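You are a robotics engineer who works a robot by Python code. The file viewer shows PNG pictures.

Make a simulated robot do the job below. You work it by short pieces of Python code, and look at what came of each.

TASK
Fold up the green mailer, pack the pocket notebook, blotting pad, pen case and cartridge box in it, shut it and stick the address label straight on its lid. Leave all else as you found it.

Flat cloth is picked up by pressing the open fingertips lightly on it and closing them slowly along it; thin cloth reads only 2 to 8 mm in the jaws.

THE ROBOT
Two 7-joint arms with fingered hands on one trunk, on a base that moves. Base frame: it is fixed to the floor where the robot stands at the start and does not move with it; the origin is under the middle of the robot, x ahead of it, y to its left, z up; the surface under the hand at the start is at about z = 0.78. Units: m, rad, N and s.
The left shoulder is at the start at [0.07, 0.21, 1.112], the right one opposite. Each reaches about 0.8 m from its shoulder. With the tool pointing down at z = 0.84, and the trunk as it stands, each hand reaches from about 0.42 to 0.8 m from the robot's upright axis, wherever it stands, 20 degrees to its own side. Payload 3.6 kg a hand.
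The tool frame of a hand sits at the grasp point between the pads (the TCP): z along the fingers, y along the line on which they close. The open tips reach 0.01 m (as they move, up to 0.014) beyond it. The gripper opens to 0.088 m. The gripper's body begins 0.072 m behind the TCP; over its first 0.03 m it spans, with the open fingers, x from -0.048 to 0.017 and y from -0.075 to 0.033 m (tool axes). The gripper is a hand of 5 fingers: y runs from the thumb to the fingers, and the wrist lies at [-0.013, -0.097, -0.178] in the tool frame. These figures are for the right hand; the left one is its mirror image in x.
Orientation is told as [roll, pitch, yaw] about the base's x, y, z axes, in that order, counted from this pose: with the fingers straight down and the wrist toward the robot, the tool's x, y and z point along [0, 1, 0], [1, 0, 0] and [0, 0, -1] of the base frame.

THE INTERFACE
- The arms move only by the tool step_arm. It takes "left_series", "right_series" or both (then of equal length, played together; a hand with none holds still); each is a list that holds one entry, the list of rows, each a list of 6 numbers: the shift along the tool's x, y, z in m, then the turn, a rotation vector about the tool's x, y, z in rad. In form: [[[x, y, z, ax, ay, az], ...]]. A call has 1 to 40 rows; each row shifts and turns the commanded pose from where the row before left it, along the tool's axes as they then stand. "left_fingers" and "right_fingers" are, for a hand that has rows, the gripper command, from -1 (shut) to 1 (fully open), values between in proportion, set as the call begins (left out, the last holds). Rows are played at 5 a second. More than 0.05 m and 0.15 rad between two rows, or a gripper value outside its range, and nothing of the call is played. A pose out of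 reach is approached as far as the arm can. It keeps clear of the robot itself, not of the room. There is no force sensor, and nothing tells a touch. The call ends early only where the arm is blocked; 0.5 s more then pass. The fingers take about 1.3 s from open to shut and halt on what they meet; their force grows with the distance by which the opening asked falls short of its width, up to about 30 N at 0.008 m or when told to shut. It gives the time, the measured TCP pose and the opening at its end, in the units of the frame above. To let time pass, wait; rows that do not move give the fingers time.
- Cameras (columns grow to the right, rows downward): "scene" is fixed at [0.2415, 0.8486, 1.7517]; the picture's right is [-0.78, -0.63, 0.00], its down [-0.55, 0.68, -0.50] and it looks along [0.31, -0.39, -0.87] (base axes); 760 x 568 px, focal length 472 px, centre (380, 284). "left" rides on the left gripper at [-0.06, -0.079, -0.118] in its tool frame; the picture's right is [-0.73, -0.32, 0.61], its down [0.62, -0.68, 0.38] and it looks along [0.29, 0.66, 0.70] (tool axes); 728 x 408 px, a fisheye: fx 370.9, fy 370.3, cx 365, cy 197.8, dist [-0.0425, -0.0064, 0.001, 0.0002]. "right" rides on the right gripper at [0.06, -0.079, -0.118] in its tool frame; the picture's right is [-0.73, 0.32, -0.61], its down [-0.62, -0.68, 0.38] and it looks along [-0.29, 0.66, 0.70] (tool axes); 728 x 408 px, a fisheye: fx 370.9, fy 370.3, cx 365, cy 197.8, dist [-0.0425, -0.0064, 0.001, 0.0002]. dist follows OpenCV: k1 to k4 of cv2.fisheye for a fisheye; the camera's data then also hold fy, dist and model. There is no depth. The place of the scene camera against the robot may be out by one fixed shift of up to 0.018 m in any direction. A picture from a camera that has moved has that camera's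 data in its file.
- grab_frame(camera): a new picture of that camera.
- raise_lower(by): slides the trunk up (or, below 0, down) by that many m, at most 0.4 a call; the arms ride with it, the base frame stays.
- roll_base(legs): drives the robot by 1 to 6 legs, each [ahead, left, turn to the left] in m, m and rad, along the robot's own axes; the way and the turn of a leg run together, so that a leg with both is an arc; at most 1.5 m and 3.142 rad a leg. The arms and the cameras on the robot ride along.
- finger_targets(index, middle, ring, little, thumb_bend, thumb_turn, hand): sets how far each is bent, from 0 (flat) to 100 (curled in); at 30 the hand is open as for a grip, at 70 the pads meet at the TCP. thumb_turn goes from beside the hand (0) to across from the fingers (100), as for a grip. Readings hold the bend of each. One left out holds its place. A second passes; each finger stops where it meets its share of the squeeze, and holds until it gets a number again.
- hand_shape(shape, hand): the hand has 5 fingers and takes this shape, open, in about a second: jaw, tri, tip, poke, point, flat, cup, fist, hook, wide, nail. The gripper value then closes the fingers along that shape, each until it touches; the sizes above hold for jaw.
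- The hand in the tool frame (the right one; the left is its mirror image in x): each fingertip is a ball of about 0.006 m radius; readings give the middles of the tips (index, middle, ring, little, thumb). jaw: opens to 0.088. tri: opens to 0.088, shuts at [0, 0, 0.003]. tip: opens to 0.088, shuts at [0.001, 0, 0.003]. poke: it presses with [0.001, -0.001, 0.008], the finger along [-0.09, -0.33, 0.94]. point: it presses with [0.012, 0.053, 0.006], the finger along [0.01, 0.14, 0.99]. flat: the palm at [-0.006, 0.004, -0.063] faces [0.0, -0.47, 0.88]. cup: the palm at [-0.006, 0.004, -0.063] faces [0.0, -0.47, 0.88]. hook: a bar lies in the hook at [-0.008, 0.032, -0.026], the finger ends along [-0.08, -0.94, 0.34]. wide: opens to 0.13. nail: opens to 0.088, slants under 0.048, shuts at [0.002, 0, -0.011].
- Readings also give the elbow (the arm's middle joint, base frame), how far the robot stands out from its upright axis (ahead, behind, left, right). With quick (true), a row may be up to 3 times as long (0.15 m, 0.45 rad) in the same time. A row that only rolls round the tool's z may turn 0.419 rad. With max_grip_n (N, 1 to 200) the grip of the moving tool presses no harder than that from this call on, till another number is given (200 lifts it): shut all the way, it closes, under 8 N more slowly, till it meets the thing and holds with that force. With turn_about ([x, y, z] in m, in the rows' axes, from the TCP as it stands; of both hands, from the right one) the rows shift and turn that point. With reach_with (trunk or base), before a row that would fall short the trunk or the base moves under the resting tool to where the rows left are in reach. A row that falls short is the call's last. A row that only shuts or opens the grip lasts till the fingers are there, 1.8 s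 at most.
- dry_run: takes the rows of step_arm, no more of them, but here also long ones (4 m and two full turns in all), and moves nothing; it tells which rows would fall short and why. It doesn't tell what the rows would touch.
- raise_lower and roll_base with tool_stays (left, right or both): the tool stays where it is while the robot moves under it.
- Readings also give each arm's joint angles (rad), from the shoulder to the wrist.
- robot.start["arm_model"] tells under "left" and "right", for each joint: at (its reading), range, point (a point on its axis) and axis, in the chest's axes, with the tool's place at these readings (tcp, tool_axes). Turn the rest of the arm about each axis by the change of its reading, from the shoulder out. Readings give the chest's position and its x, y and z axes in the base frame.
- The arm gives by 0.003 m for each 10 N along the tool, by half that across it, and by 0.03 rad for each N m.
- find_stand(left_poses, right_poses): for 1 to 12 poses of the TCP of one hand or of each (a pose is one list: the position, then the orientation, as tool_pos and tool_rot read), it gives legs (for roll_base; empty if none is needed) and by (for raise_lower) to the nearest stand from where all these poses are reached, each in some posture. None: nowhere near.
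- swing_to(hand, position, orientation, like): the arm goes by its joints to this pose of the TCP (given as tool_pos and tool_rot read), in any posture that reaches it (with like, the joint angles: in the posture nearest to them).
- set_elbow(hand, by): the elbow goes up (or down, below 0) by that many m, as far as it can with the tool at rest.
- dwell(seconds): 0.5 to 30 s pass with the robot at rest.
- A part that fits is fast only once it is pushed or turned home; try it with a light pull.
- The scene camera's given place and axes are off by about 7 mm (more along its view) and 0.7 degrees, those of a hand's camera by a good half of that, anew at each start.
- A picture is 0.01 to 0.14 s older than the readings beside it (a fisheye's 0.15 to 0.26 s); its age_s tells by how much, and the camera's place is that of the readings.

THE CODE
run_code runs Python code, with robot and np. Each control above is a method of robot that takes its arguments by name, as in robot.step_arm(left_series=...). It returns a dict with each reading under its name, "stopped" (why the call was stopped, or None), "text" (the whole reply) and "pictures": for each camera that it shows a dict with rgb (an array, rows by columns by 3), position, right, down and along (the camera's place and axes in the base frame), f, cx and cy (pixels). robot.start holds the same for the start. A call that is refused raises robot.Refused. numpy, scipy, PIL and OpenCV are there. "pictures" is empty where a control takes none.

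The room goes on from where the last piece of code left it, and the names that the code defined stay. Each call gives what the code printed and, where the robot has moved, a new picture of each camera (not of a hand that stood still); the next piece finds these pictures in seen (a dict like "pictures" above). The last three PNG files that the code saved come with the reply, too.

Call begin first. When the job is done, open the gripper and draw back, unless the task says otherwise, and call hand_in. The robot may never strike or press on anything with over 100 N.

Request:
begin()

```text
The code runs in /workdir/runs/start0.
time_s: 0.0
left_tool_pos: [0.4037, 0.3498, 1.0307]
left_tool_rot: [0.0, 0.001, 0.0]
left_grip_width: 0.0877
left_shape: jaw
left_bend: [30.0, 30.0, 30.0, 30.0, 30.0, 97.0]
left_fingertips: [[-0.0049, 0.0489, 0.0035], [0.0095, 0.0498, 0.0036], [0.0226, 0.0502, -0.0003], [0.0355, 0.0481, -0.0154], [0.0001, -0.0501, 0.0009]]
left_joint angles: [-0.716, 1.489, 1.134, 2.311, 1.403, -1.414, 0.675]
left_elbow: [0.0797, 0.5168, 1.1063]
right_tool_pos: [0.5631, -0.0678, 1.0291]
right_tool_rot: [-0.003, 0.002, 0.0]
right_grip_width: 0.0875
right_shape: jaw
right_bend: [30.0, 30.0, 30.0, 30.0, 30.0, 97.0]
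right_fingertips: [[0.0041, 0.049, 0.0024], [-0.0094, 0.0497, 0.0032], [-0.0223, 0.0502, 0.0002], [-0.0353, 0.0485, -0.0167], [0.0005, -0.0502, 0.0014]]
right_joint angles: [1.833, 0.543, -1.6, 1.759, 1.199, -1.412, 1.251]
right_elbow: [0.3373, -0.3437, 1.1835]
trunk travel left (down, up): [-0.648, 0.292]
robot x, y, heading: [0.0036, -0.0, 0.002]
stands out: [0.628, 0.267, 0.586, 0.404]
chest position: [0.0034, 0.0011, 1.113]
chest axes: [[1.0, 0.0, -0.0023], [0.0, 1.0, -0.001], [0.0023, 0.001, 1.0]]
at 0 s; pictures: scene, right, left
```

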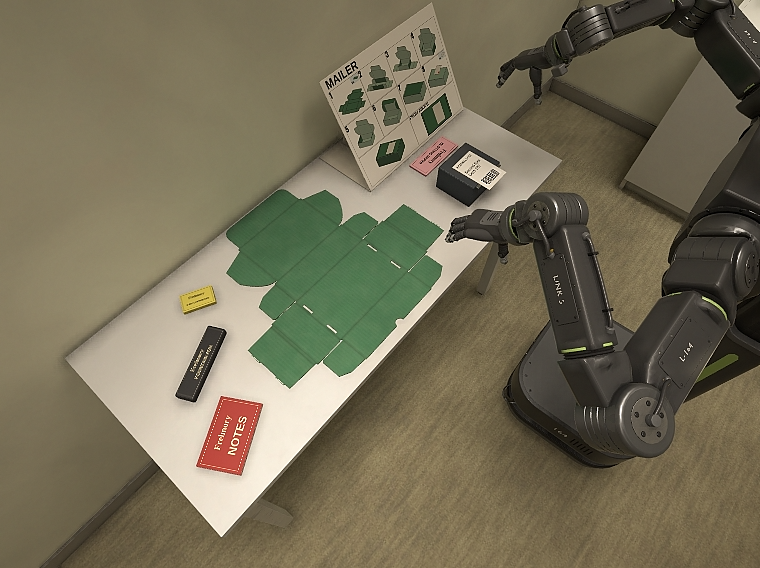

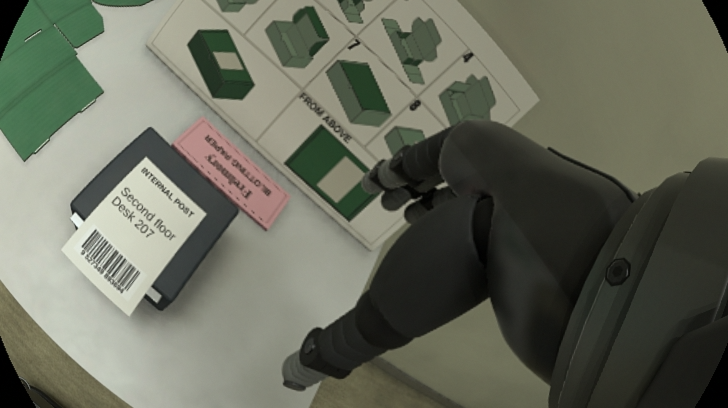

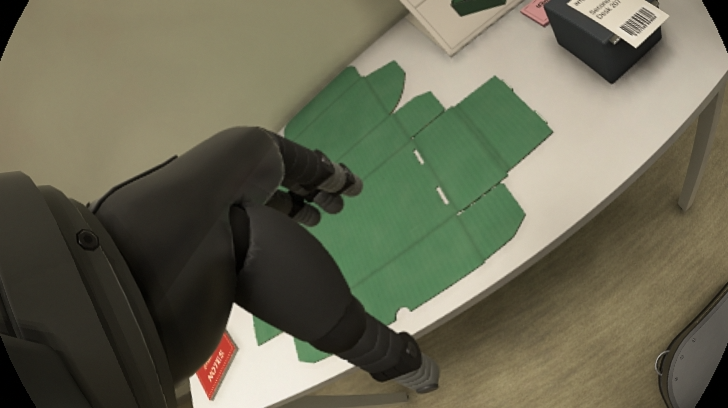

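```python
import cv2, json
from PIL import Image
print(robot.start.keys())
P=robot.start['pictures']
for k,v in P.items():
    print(k,{a:(b if a!='rgb' else b.shape) for a,b in v.items()})
print(robot.start['arm_model'])
def crop(rgb,x0,y0,x1,y1,s,name):
    im=Image.fromarray(np.asarray(rgb).astype(np.uint8)).crop((x0,y0,x1,y1)).resize((int((x1-x0)*s),int((y1-y0)*s)),Image.LANCZOS); im.save(name)
crop(P['scene']['rgb'],300,0,520,220,5,'a.png')
crop(P['scene']['rgb'],210,170,460,400,4.5,'b.png')
crop(P['right']['rgb'],130,0,550,260,3,'c.png')
import time
```

```text
dict_keys(['stopped', 'text', 'time_s', 'left_tool_pos', 'left_tool_rot', 'left_grip_width', 'left_shape', 'left_bend', 'left_fingertips', 'left_joint angles', 'left_elbow', 'right_tool_pos', 'right_tool_rot', 'right_grip_width', 'right_shape', 'right_bend', 'right_fingertips', 'right_joint angles', 'right_elbow', 'trunk travel left (down, up)', 'robot x, y, heading', 'stands out', 'chest position', 'chest axes', 'pictures', 'arm_model'])
scene {'position': array([0.2415, 0.8486, 1.7517]), 'right': array([-0.7781, -0.6281,  0.    ]), 'down': array([-0.5455,  0.6759, -0.4955]), 'along': array([ 0.3112, -0.3856, -0.8686]), 'f': 472.5, 'cx': 380.0, 'cy': 284.0, 'age_s': 0.103, 'rgb': (568, 760, 3)}
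right {'position': array([ 0.4852, -0.0071,  1.146 ]), 'right': array([ 0.3254, -0.7249,  0.607 ]), 'down': array([-0.6807, -0.6253, -0.3818]), 'along': array([ 0.6563, -0.289 , -0.6969]), 'f': 370.9, 'cx': 365.0, 'cy': 197.8, 'fy': 370.3, 'dist': array([-0.0425, -0.0064,  0.001 ,  0.0002]), 'model': 'fisheye', 'age_s': 0.233, 'rgb': (408, 728, 3)}
left {'position': array([0.3238, 0.2923, 1.1498]), 'right': array([-0.3239, -0.7265, -0.6061]), 'down': array([-0.6815,  0.6235, -0.3832]), 'along': array([ 0.6563,  0.2889, -0.6971]), 'f': 370.9, 'cx': 365.0, 'cy': 197.8, 'fy': 370.3, 'dist': array([-0.0425, -0.0064,  0.001 ,  0.0002]), 'model': 'fisheye', 'age_s': 0.157, 'rgb': (408, 728, 3)}
{'left': {'at': [-0.71524, 1.48964, 1.13411, 2.31029, 1.40255, -1.41389, 0.67492], 'range': [[-1.15192, 2.96706], [-0.40143, 2.56563], [-2.56563, 2.56563], [0.03491, 2.51327], [-2.86234, 2.86234], [-1.41372, 1.41372], [-3.00197, 3.00197]], 'point': [[0.0674, 0.1412, 0.0005], [0.0674, 0.2091, 0.0005], [0.0625, 0.3009, -0.005], [0.0776, 0.517, -0.0061], [0.1604, 0.4824, 0.0323], [0.3007, 0.36, 0.0999], [0.334, 0.3601, 0.0561]], 'axis': [[0.0, -1.0, -0.001], [0.7564, 0.0007, -0.6541], [0.0531, -0.9968, 0.0603], [0.4098, -0.0334, -0.9116], [-0.7086, 0.6177, -0.3412], [-0.4977, -0.7802, -0.3789], [-0.6048, -0.0009, 0.7963]], 'slides': [False, False, False, False, False, False, False], 'tcp': [0.3982, 0.3477, -0.0776], 'tool_axes': [[0.0001, 1.0, 0.0012], [1.0, -0.0001, 0.0038], [0.0038, 0.0012, -1.0]]}, 'right': {'at': [1.83225, 0.5428, -1.60082, 1.75877, 1.19991, -1.41232, 1.2507], 'range': [[-1.15192, 2.96706], [-0.40143, 2.56563], [-2.56563, 2.56563], [0.03491, 2.51327], [-2.86234, 2.86234], [-1.41372, 1.41372], [-3.00197, 3.00197]], 'point': [[0.0674, -0.1435, 0.0002], [0.0674, -0.2114,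 0.0001], [0.1435, -0.259, 0.0206], [0.3357, -0.3451, 0.0715], [0.3941, -0.2679, 0.0843], [0.462, -0.0823, 0.0968], [0.4953, -0.0822, 0.053]], 'axis': [[0.0, -1.0, -0.001], [0.2607, 0.001, -0.9654], [0.8266, -0.5168, 0.2227], [-0.2457, 0.0247, 0.969], [0.343, 0.9372, 0.0631], [0.7559, -0.3153, 0.5737], [0.6047, 0.0006, -0.7964]], 'slides': [False, False, False, False, False, False, False], 'tcp': [0.5595, -0.0695, -0.0806], 'tool_axes': [[0.0001, 1.0, 0.0009], [1.0, -0.0001, 0.0036], [0.0036, 0.0009, -1.0]]}}
at 0 s; pictures: a.png, b.png, c.png
```

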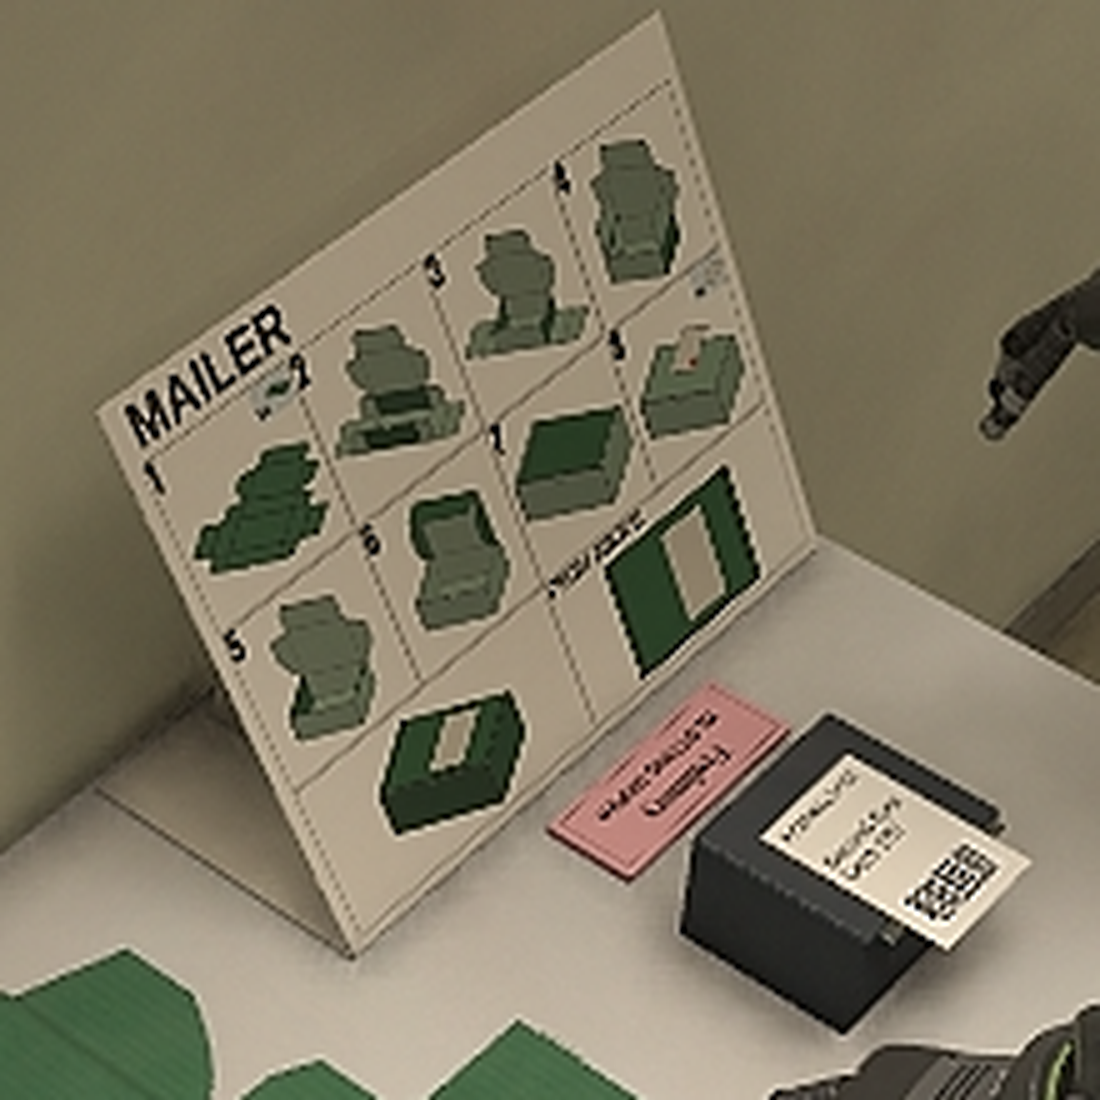

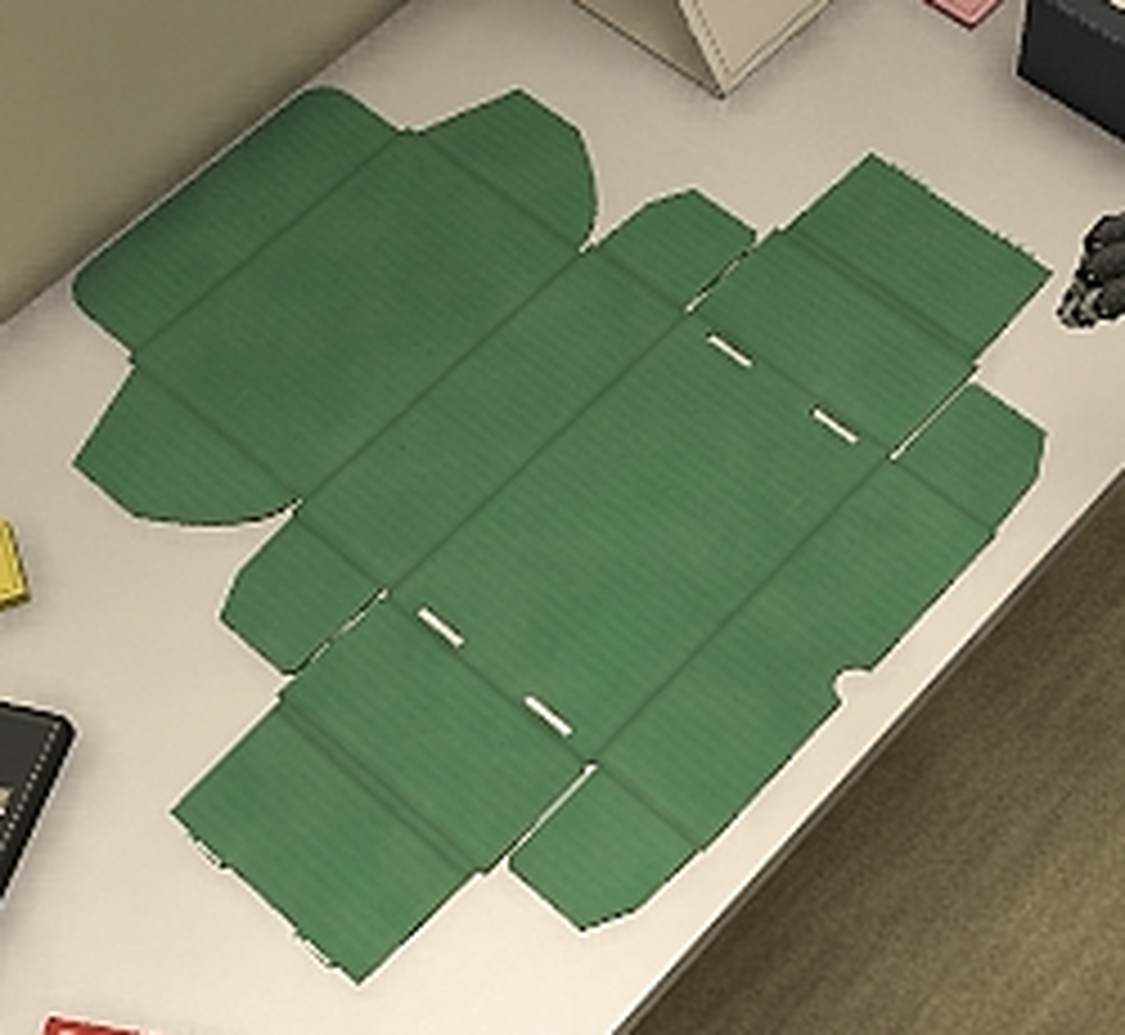

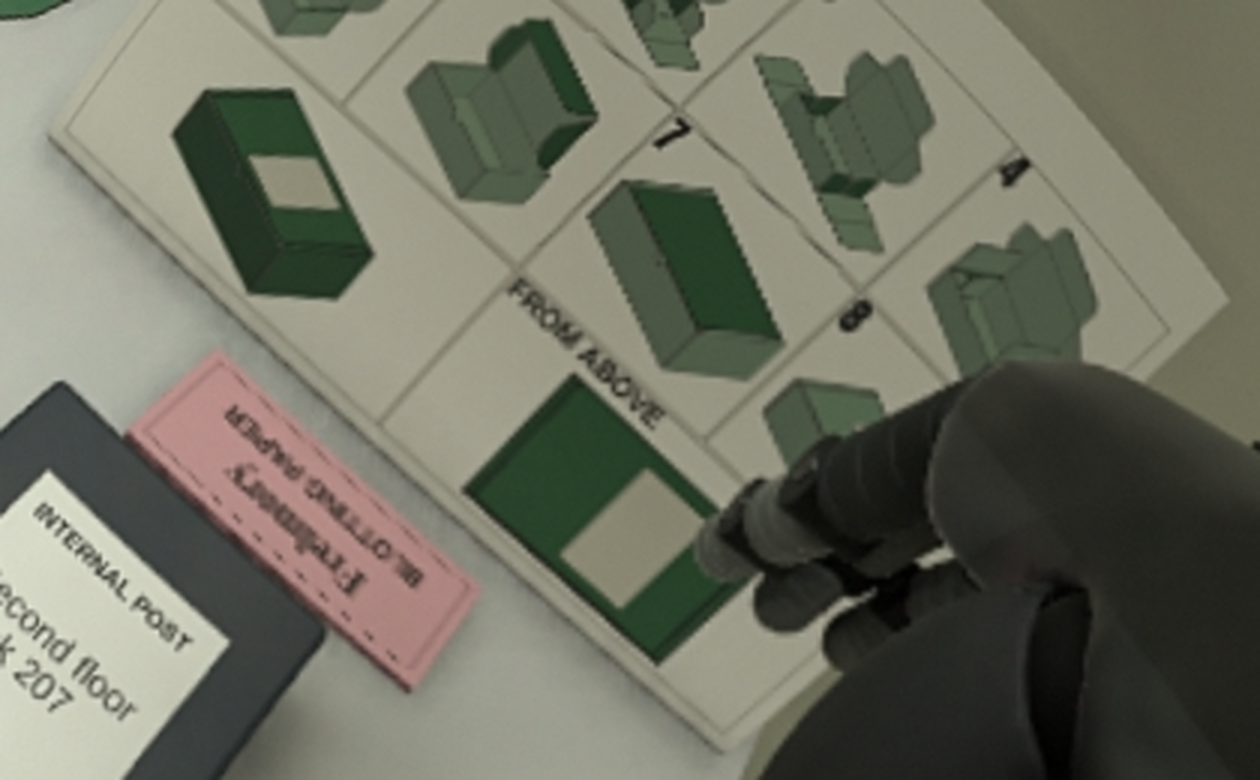

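```python
lib = r'''
import numpy as np, cv2
from PIL import Image, ImageDraw
from scipy.spatial.transform import Rotation as Rot
R0=np.array([[0,1,0],[1,0,0],[0,0,-1.]]).T
def rpy2R(r): return Rot.from_euler('xyz',r).as_matrix()@R0
def R2rpy(R): return Rot.from_matrix(R@R0.T).as_euler('xyz')
def camR(c):
    M=np.array([c['right'],c['down'],c['along']],float)
    u,s,vt=np.linalg.svd(M); return u@vt
def proj(c,P):
    P=np.asarray(P,float); q=(P-np.asarray(c['position']))@camR(c).T
    if c.get('model')=='fisheye':
        r=np.hypot(q[...,0],q[...,1]); th=np.arctan2(r,q[...,2]); k=c['dist']
        thd=th*(1+k[0]*th**2+k[1]*th**4+k[2]*th**6+k[3]*th**8)
        s=thd/np.maximum(r,1e-9)
        u=c['f']*q[...,0]*s+c['cx']; v=c['fy']*q[...,1]*s+c['cy']
        u=np.where(th>1.5,-1e4,u)
        return np.stack([u,v],-1)
    return np.stack([c['f']*q[...,0]/q[...,2]+c['cx'],c['f']*q[...,1]/q[...,2]+c['cy']],-1)
def ray(c,u,v):
    if c.get('model')=='fisheye':
        x=(u-c['cx'])/c['f']; y=(v-c['cy'])/c['fy']; thd=np.hypot(x,y); k=c['dist']; th=thd
        for _ in range(20): th=thd/(1+k[0]*th**2+k[1]*th**4+k[2]*th**6+k[3]*th**8)
        d=np.array([x/max(thd,1e-9)*np.sin(th),y/max(thd,1e-9)*np.sin(th),np.cos(th)])
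    else:
        d=np.array([(u-c['cx'])/c['f'],(v-c['cy'])/c['f'],1.]); d/=np.linalg.norm(d)
    return camR(c).T@d
def onz(c,u,v,z):
    d=ray(c,u,v); p=np.asarray(c['position']); return p+d*(z-p[2])/d[2]
def tri(obs):
    A=np.zeros((3,3)); b=np.zeros(3)
    for c,u,v in obs:
        d=ray(c,u,v); M=np.eye(3)-np.outer(d,d); A+=M; b+=M@np.asarray(c['position'])
    p=np.linalg.solve(A,b)
    return p,[float(np.linalg.norm(np.cross(ray(c,u,v),p-np.asarray(c['position'])))) for c,u,v in obs]
def topmap(c,x0,x1,y0,y1,z,res=0.0008,name=None,grid=0.05,gain=1.0):
    # up = +x, left = +y
    xs=np.arange(x1,x0,-res); ys=np.arange(y1,y0,-res)
    X,Y=np.meshgrid(xs,ys,indexing='ij'); uv=proj(c,np.stack([X,Y,np.full_like(X,z)],-1)).astype(np.float32)
    im=cv2.remap(np.asarray(c['rgb']).astype(np.uint8),uv[...,0],uv[...,1],cv2.INTER_CUBIC)
    im=np.clip(im*gain,0,255).astype(np.uint8)
    if name:
        I=Image.fromarray(im); d=ImageDraw.Draw(I,'RGBA')
        if grid:
            for x in np.arange(np.ceil(x0/grid)*grid,x1,grid):
                r=(x1-x)/res; d.line([(0,r),(I.width,r)],fill=(0,0,255,70)); d.text((2,r-11),'%.2f'%x,fill=(255,255,0,255))
            for y in np.arange(np.ceil(y0/grid)*grid,y1,grid):
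                q=(y1-y)/res; d.line([(q,0),(q,I.height)],fill=(0,0,255,70)); d.text((q+2,2),'%.2f'%y,fill=(255,255,0,255))
        I.save(name)
    return im
def crop(rgb,x0,y0,x1,y1,s,name,gain=1.0):
    if isinstance(rgb,dict): rgb=rgb['rgb']
    a=np.clip(np.asarray(rgb)*gain,0,255).astype(np.uint8)
    im=Image.fromarray(a).crop((x0,y0,x1,y1)).resize((int((x1-x0)*s),int((y1-y0)*s)),Image.LANCZOS); im.save(name)
'''
open('lib.py','w').write(lib); exec(lib)
np.set_printoptions(precision=4,suppress=True,linewidth=160)
S0=P['scene']
topmap(S0,0.35,1.0,-0.3,1.0,0.78,0.001,'a.png')
topmap(P['left'],0.35,1.0,-0.3,1.0,0.78,0.001,'b.png')
topmap(P['right'],0.35,1.0,-0.3,1.0,0.78,0.001,'c.png')
```

```text
at 0 s; pictures: a.png, b.png, c.png
```

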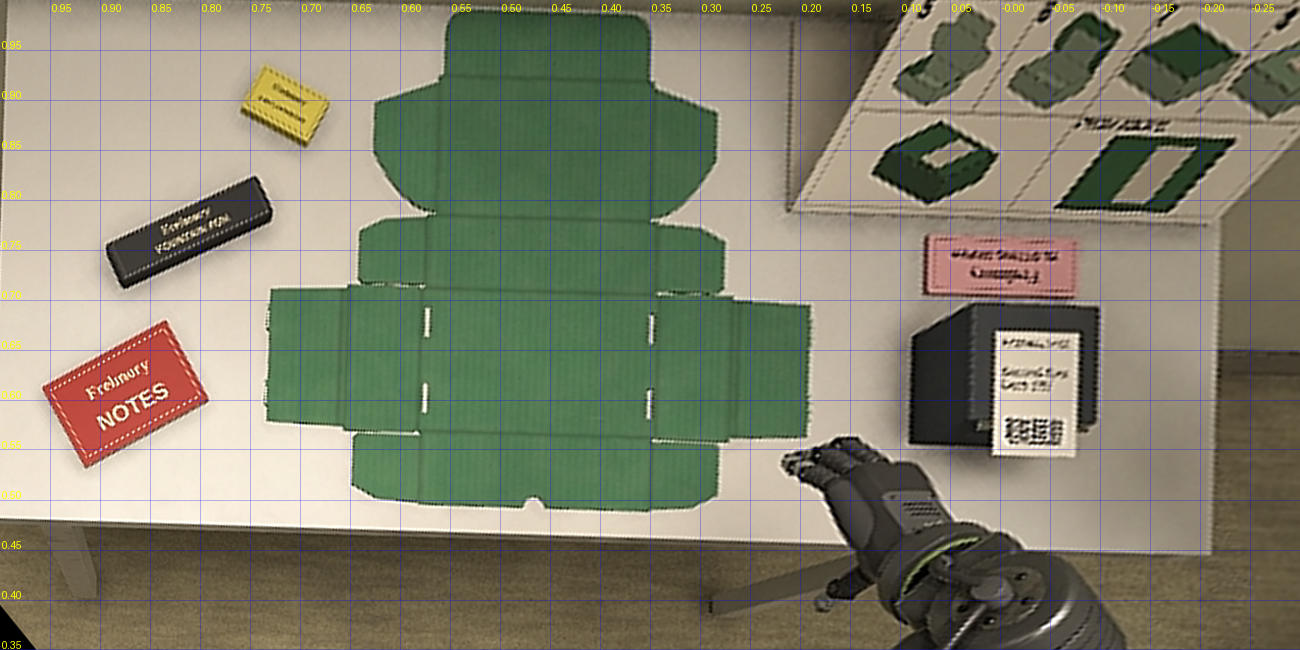

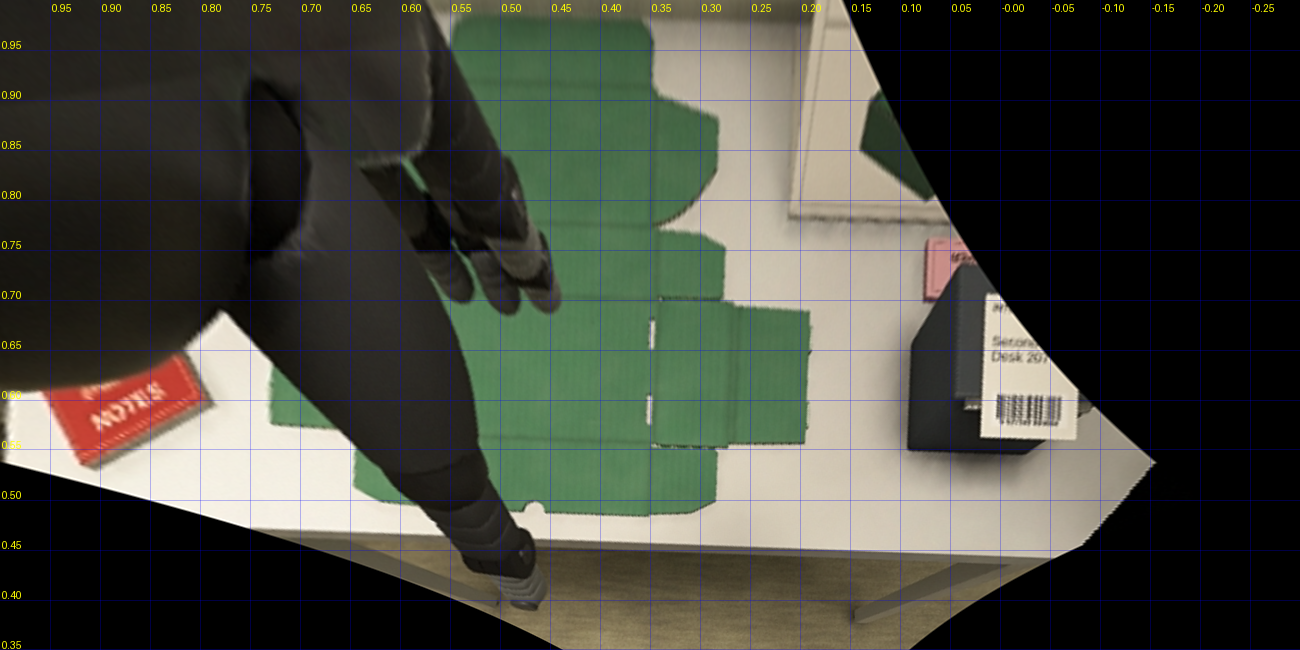

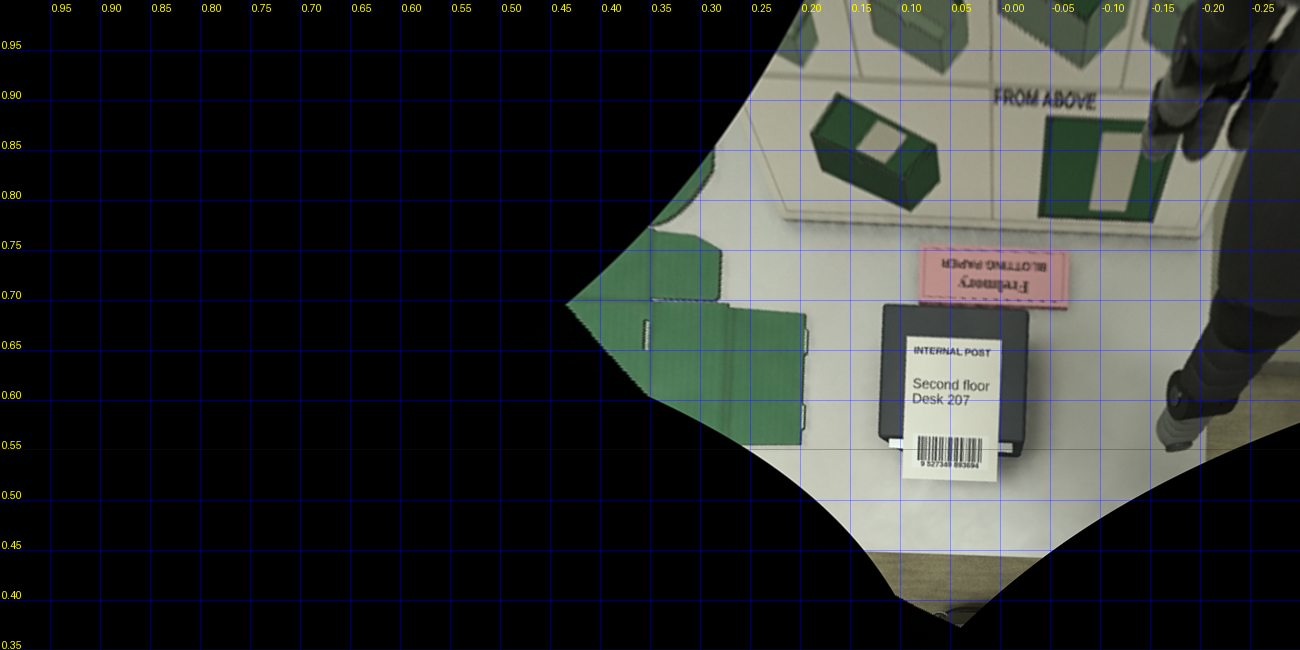

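```python
lib2 = r'''
ST={'r':robot.start}
def upd(r):
    if 'left_tool_pos' in r: ST['r']=r
    if r.get('stopped'): print('STOPPED:',r['stopped'])
    return r
def pose(h):
    r=ST['r']; return np.array(r[h+'_tool_pos'],float), rpy2R(r[h+'_tool_rot'])
def tips(h):
    p,R=pose(h); return p+np.array(ST['r'][h+'_fingertips'])@R.T
CMD={}
def sync(h=None):
    for k in (['left','right'] if h is None else [h]): CMD[k]=pose(k)
def interp(a,b,n):
    dv=Rot.from_matrix(a[1].T@b[1]).as_rotvec()
    return [(a[0]+(b[0]-a[0])*i/n, a[1]@Rot.from_rotvec(dv*i/n).as_matrix()) for i in range(1,n+1)]
def nsteps(a,b,dl,da):
    return max(1,int(np.ceil(max(np.linalg.norm(b[0]-a[0])/dl, np.linalg.norm(Rot.from_matrix(a[1].T@b[1]).as_rotvec())/da)-1e-6)))
def torows(a,seq):
    rows=[]
    for b in seq:
        rows.append([float(x) for x in np.r_[a[1].T@(b[0]-a[0]), Rot.from_matrix(a[1].T@b[1]).as_rotvec()]]); a=b
    return rows
def PZ(p,R=None,h=None):
    if R is None: R=CMD[h][1]
    R=np.asarray(R,float)
    if R.shape==(3,): R=rpy2R(R)
    return (np.asarray(p,float),R)
def play(L=None,R=None,dl=0.03,da=0.12,lf=None,rf=None,quiet=False,**kw):
    # L,R: lists of waypoints (pos,Rmat); equal length if both
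    W={k:v for k,v in (('left',L),('right',R)) if v is not None}
    for k in W:
        if isinstance(W[k],tuple): W[k]=[W[k]]
        W[k]=[PZ(w[0],w[1],k) for w in W[k]]
    m=max(len(v) for v in W.values())
    for k in W: W[k]=W[k]+[W[k][-1]]*(m-len(W[k]))
    cur={k:CMD[k] for k in W}; seq={k:[] for k in W}
    for i in range(m):
        n=max(nsteps(cur[k],W[k][i],dl,da) for k in W)
        for k in W: seq[k]+=interp(cur[k],W[k][i],n); cur[k]=W[k][i]
    N=len(next(iter(seq.values())))
    for s in range(0,N,40):
        a=dict(kw)
        for k in W: a[k+'_series']=[torows(CMD[k],seq[k][s:s+40])]
        if lf is not None and 'left' in W: a['left_fingers']=lf
        if rf is not None and 'right' in W: a['right_fingers']=rf
        r=upd(robot.step_arm(**a))
        for k in W: CMD[k]=seq[k][min(s+40,N)-1]
        if r.get('stopped'):
            print(r['text'][:600])
            for k in W: sync(k)
            break
    if not quiet:
        for k in W: rep(k)
    return r
def rep(k):
    p,R=pose(k); e=Rot.from_matrix(R@CMD[k][1].T).as_rotvec()
    print(k,'pos',p,'rpy',np.round(R2rpy(R),3),'err',np.round((p-CMD[k][0])*1000,1),'mm',np.round(e,3),'w',ST['r'][k+'_grip_width'],'q',np.round(ST['r'][k+'_joint angles'],2))
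def dry(h,W,start=None):
    if isinstance(W,tuple): W=[W]
    W=[PZ(w[0],w[1],h) for w in W]
    r=robot.dry_run(**{h+'_series':[torows(start or CMD[h],W)]}); print(r['text'][:900]); return r
def grab(c):
    r=robot.grab_frame(camera=c); return r['pictures'][c]
def save(c,name,gain=1.0,s=1):
    h,w=c['rgb'].shape[:2]; crop(c,0,0,w,h,s,name,gain)
CAMP={'left':np.array([-0.06,-0.079,-0.118]),'right':np.array([0.06,-0.079,-0.118])}
'''
open('lib2.py','w').write(lib2); exec(lib2)
sync()
# camera axes in tool frame
CAMR={}
for h in ('left','right'):
    p,R=pose(h); CAMR[h]=camR(P[h])@R; print(h,CAMR[h],R.T@(P[h]['position']-p))
dry('right',(np.array([0.58,0.0,1.08]),[0.0,-0.45,0.45]))
```

```text
left [[-0.7265 -0.3233  0.6064]
 [ 0.6235 -0.6811  0.3839]
 [ 0.2889  0.657   0.6964]] [-0.0575 -0.08   -0.119 ]
right [[-0.7268  0.3242 -0.6055]
 [-0.6241 -0.6799  0.385 ]
 [-0.2869  0.6577  0.6965]] [ 0.0603 -0.0781 -0.1169]
every row is in reach
right fingertips at the last pose, as now bent (base frame): [[0.618, 0.023, 1.1], [0.626, 0.011, 1.1], [0.631, -0.002, 1.102], [0.628, -0.018, 1.116], [0.54, -0.02, 1.058]]
at 0 s; pictures: scene
```

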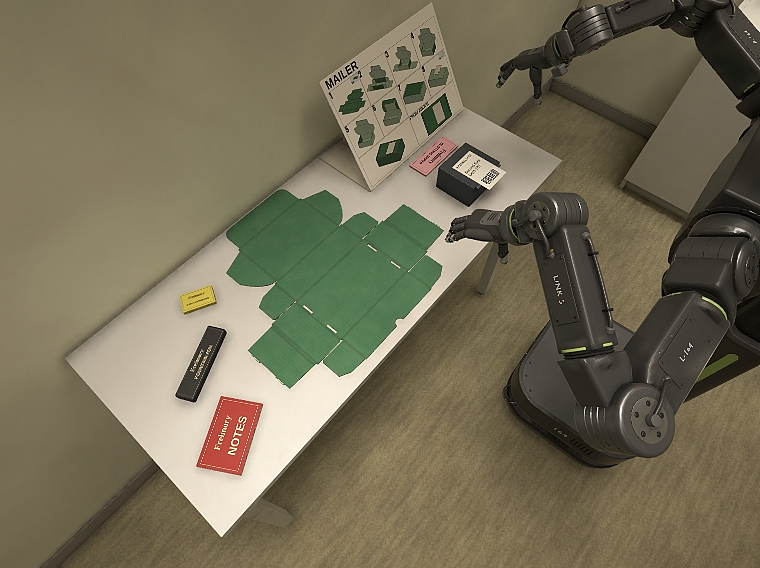

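```python
play(R=(np.array([0.62,-0.10,1.06]),[0.0,-0.45,0.2]))
c=grab('right'); save(c,'a.png',1.3,2)
```

```text
right pos [ 0.6203 -0.1014  1.061 ] rpy [-0.001 -0.45   0.202] err [ 0.3 -1.4  1. ] mm [-0.001 -0.     0.002] w 0.0877 q [ 1.85  0.74 -1.7   1.88  0.78 -1.    1.25]
at 2 s; pictures: scene, right, a.png
```

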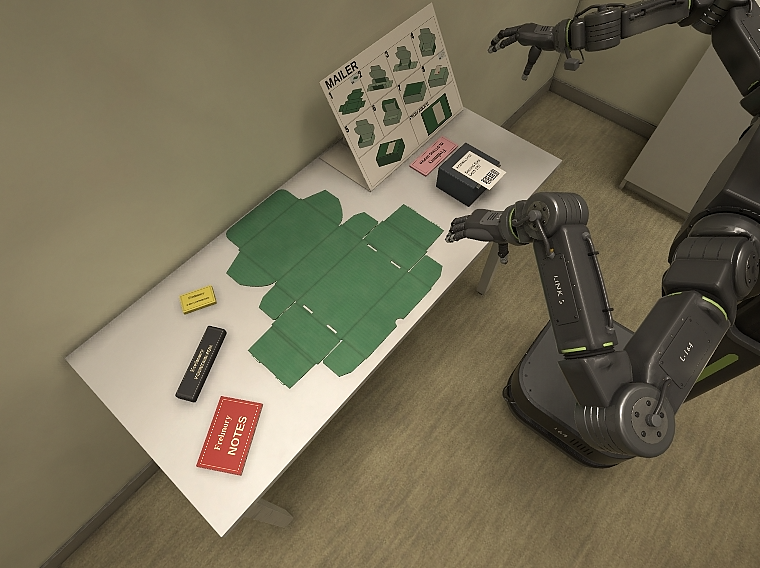

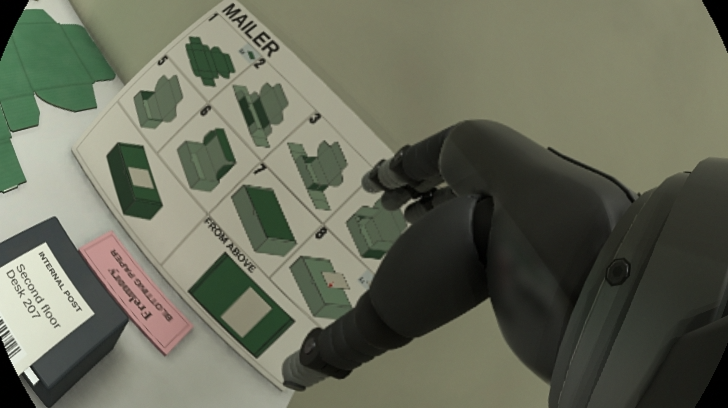

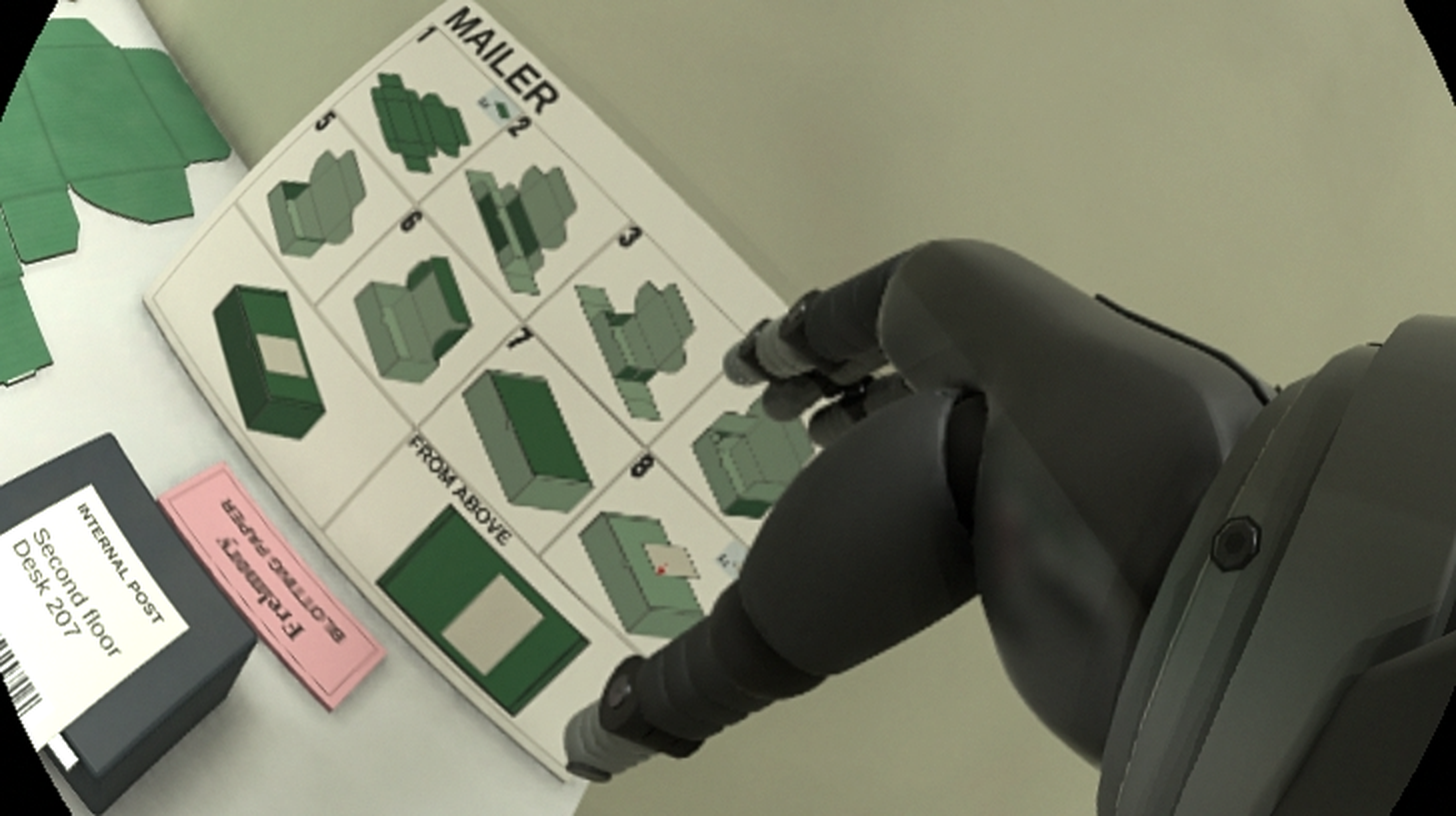

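```python
c1=c
print('BL',tri([(S0,370.5,191.5),(c1,72,150)]))
print('TL',tri([(S0,319.5,82),(c1,229,-3)]))
print('TR',tri([(S0,431.5,2.5),(P['right'],539.5,100)]))
print('BR',tri([(S0,463.5,108),(P['right'],371,250)]))
```

```text
BL (array([0.7845, 0.2142, 0.7813]), [0.0021905617501291105, 0.0021905617501295125])
TL (array([0.9349, 0.2091, 1.04  ]), [0.0037965524318407484, 0.003796552431840396])
TR (array([ 0.9289, -0.218 ,  1.0354]), [0.002045819155958144, 0.002045819155958071])
BR (array([ 0.7655, -0.199 ,  0.7884]), [0.006403046805195567, 0.006403046805195705])
at 2 s; pictures: none, as the robot has not moved
```

```python
def planemap(c,o,ex,ey,w,h,res,name,gain=1.3):
    us=np.arange(0,w,res); vs=np.arange(0,h,res); V,U=np.meshgrid(vs,us,indexing='ij')
    Pt=o+U[...,None]*ex+V[...,None]*ey
    uv=proj(c,Pt).astype(np.float32)
    im=cv2.remap(np.asarray(c['rgb']).astype(np.uint8),uv[...,0],uv[...,1],cv2.INTER_CUBIC)
    im=np.clip(im*gain,0,255).astype(np.uint8)
    if name: Image.fromarray(im).save(name)
    return im
TL=np.array([0.937,0.211,1.04]); ex=np.array([-0.025,-1,0]); ex/=np.linalg.norm(ex); ey=np.array([0.7845,0.2142,0.7813])-TL; ey-=ex*(ex@ey); ey/=np.linalg.norm(ey)
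play(R=(np.array([0.77,0.02,1.03]),[0.0,-0.3,0.2]))
c2=grab('right'); planemap(c2,TL,ex,ey,0.43,0.31,0.0003,'a.png')
play(R=(np.array([0.77,-0.17,1.03]),[0.0,-0.3,0.1]))
c3=grab('right'); planemap(c3,TL,ex,ey,0.43,0.31,0.0003,'b.png')
```

```text
right pos [0.7717 0.0182 1.0311] rpy [ 0.    -0.299  0.196] err [ 1.7 -1.8  1.1] mm [-0.     0.001 -0.004] w 0.0877 q [ 1.7  -0.05 -1.64  0.55  1.24 -0.79  0.58]
right pos [ 0.7695 -0.1721  1.0305] rpy [ 0.001 -0.302  0.098] err [-0.5 -2.1  0.5] mm [ 0.001 -0.002 -0.002] w 0.0877 q [ 1.72  0.45 -1.65  0.97  1.21 -0.78  0.61]
at 8 s; pictures: scene, right, a.png, b.png
```

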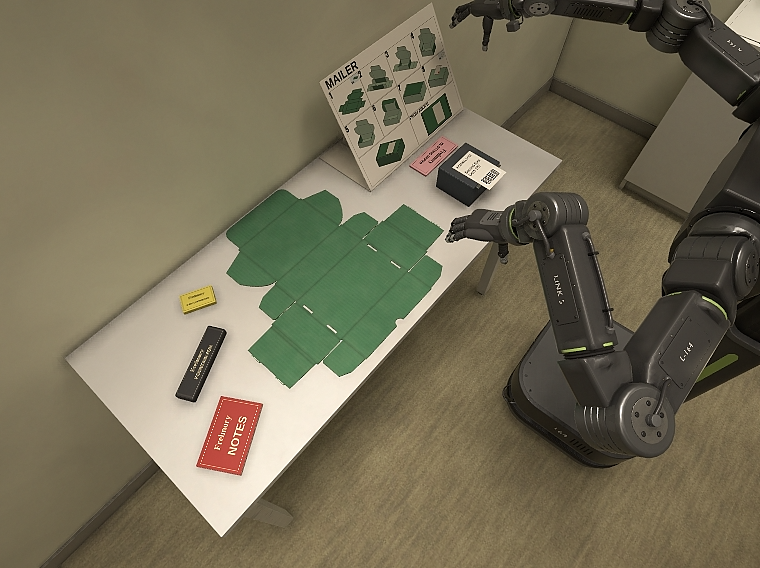

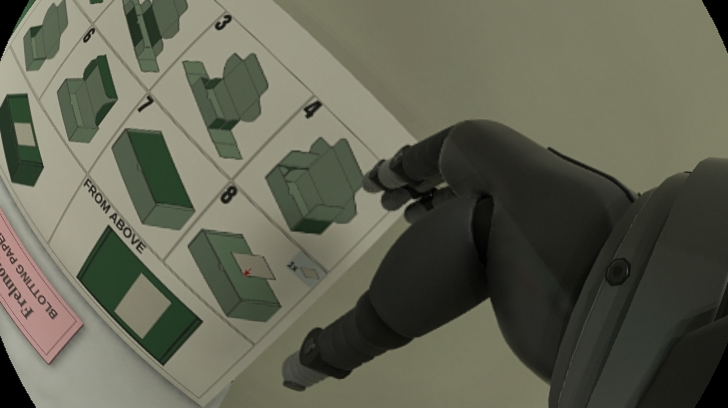

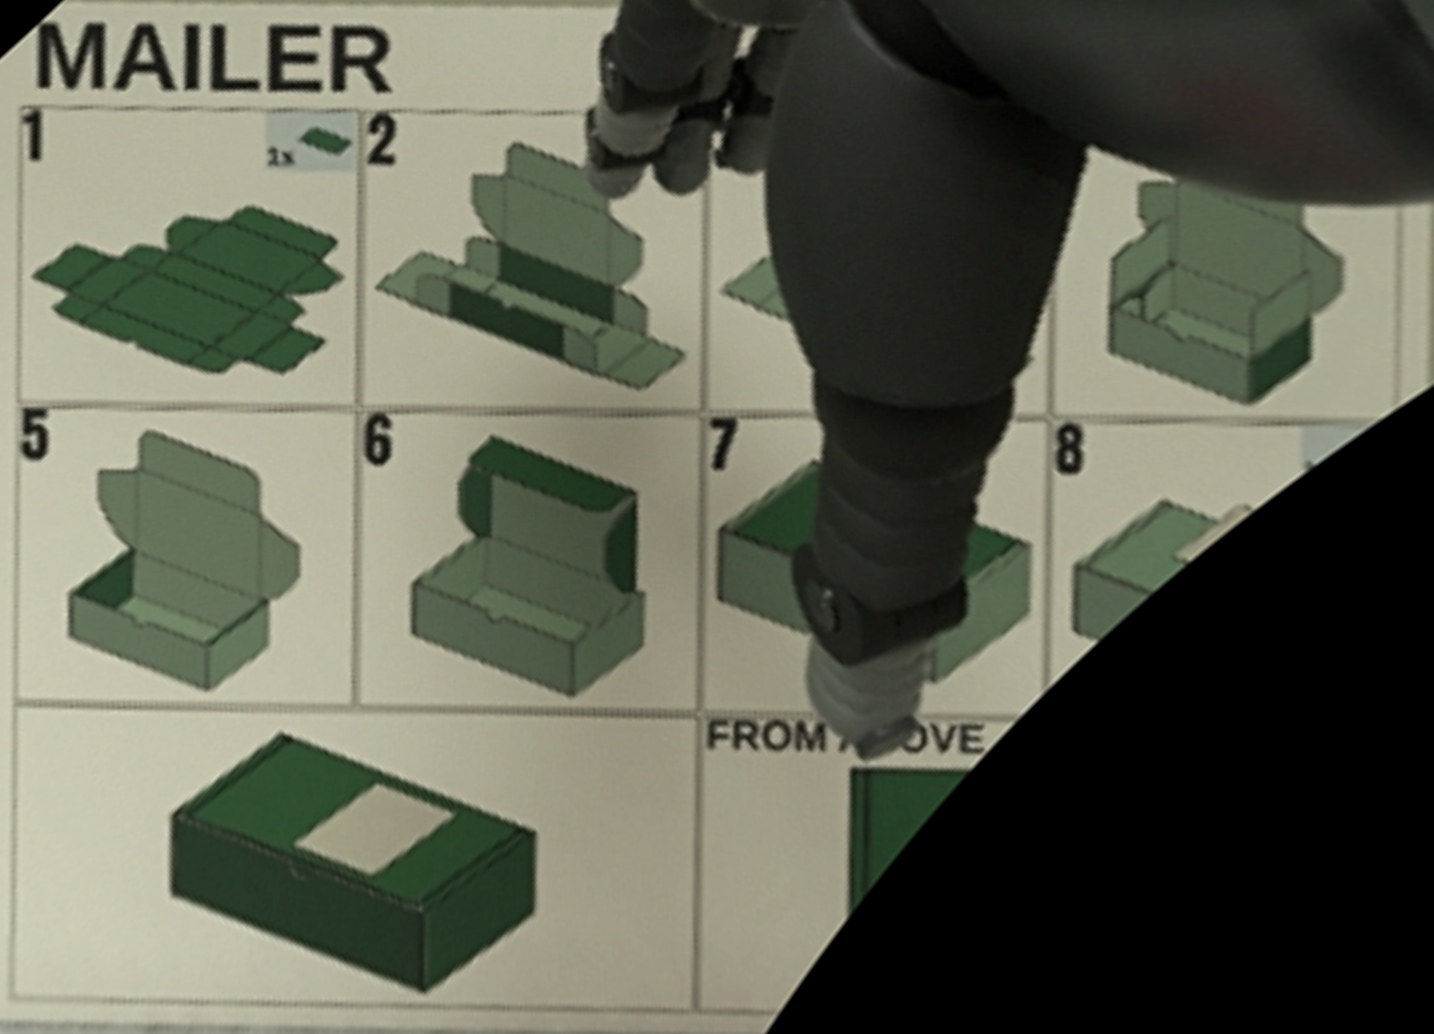

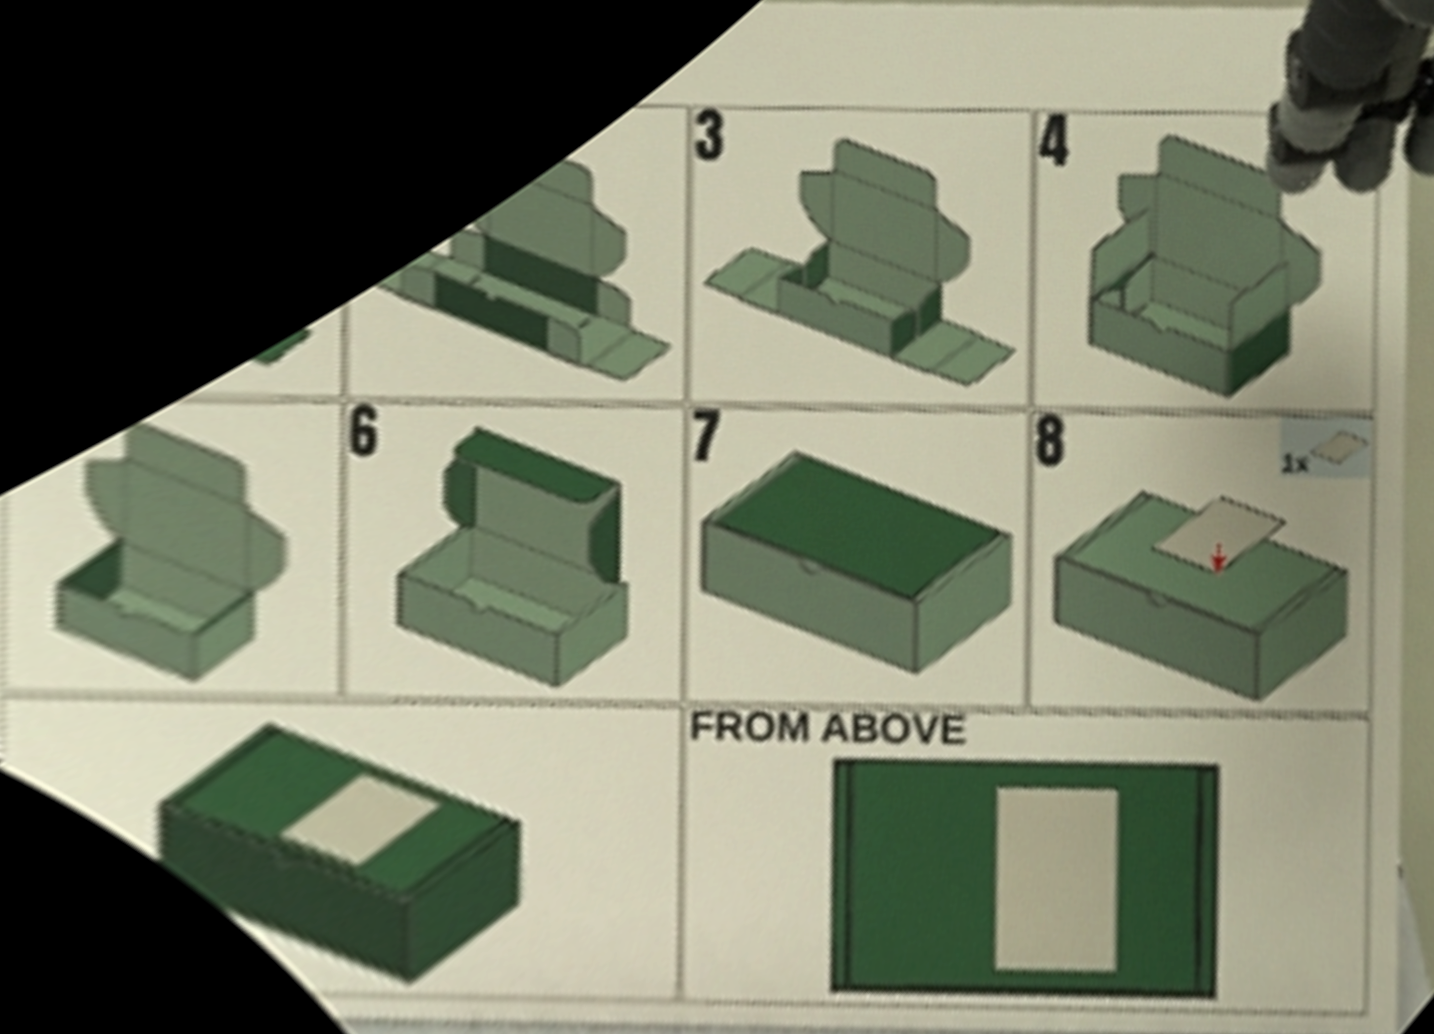

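```python
play(R=(np.array([0.50,-0.22,1.03]),[0.0,-0.2,0.2]),L=(np.array([0.50,0.22,1.03]),[0.0,-0.2,-0.2]))
r=upd(robot.roll_base(legs=[[0.03,0.46,0.0]])); print(r['text']); sync()
```

```text
left pos [0.4984 0.2191 1.034 ] rpy [-0.003 -0.199 -0.199] err [-1.6 -0.9  4. ] mm [-0.003  0.002  0.   ] w 0.0877 q [-0.85  1.96  1.03  2.24  1.16 -0.97  1.02]
right pos [ 0.4994 -0.223   1.0295] rpy [ 0.002 -0.204  0.199] err [-0.6 -3.  -0.5] mm [ 0.003 -0.004 -0.001] w 0.0877 q [ 1.89  1.23 -1.67  2.24  1.12 -1.1   0.94]
time_s: 14.0
left_tool_pos: [0.5281, 0.6788, 1.034]
left_tool_rot: [-0.001, -0.199, -0.199]
left_grip_width: 0.0877
left_shape: jaw
left_bend: [30.0, 30.0, 30.0, 30.0, 30.0, 97.0]
left_fingertips: [[-0.0049, 0.0489, 0.0035], [0.0095, 0.0498, 0.0036], [0.0226, 0.0502, -0.0003], [0.0355, 0.0481, -0.0154], [0.0001, -0.0501, 0.0009]]
left_joint angles: [-0.848, 1.965, 1.03, 2.239, 1.166, -0.97, 1.021]
left_elbow: [0.2149, 0.9437, 1.1927]
right_tool_pos: [0.5301, 0.2376, 1.0274]
right_tool_rot: [0.004, -0.204, 0.197]
right_grip_width: 0.0877
right_shape: jaw
right_bend: [30.0, 30.0, 30.0, 30.0, 30.0, 97.0]
right_fingertips: [[0.0041, 0.049, 0.0024], [-0.0094, 0.0497, 0.0032], [-0.0223, 0.0502, 0.0002], [-0.0353, 0.0485, -0.0167], [0.0005, -0.0502, 0.0014]]
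right_joint angles: [1.89, 1.234, -1.672, 2.238, 1.121, -1.096, 0.942]
right_elbow: [0.2193, -0.0265, 1.1515]
trunk travel left (down, up): [-0.649, 0.291]
robot x, y, heading: [0.0267, 0.4617, -0.003]
stands out: [0.562, 0.267, 0.554, 0.558]
chest position: [0.0325, 0.4608, 1.1125]
chest axes: [[1.0, -0.0003, -0.0022], [0.0003, 1.0, 0.0017], [0.0022, -0.0017, 1.0]]
at 14 s; pictures: scene, right, left
```

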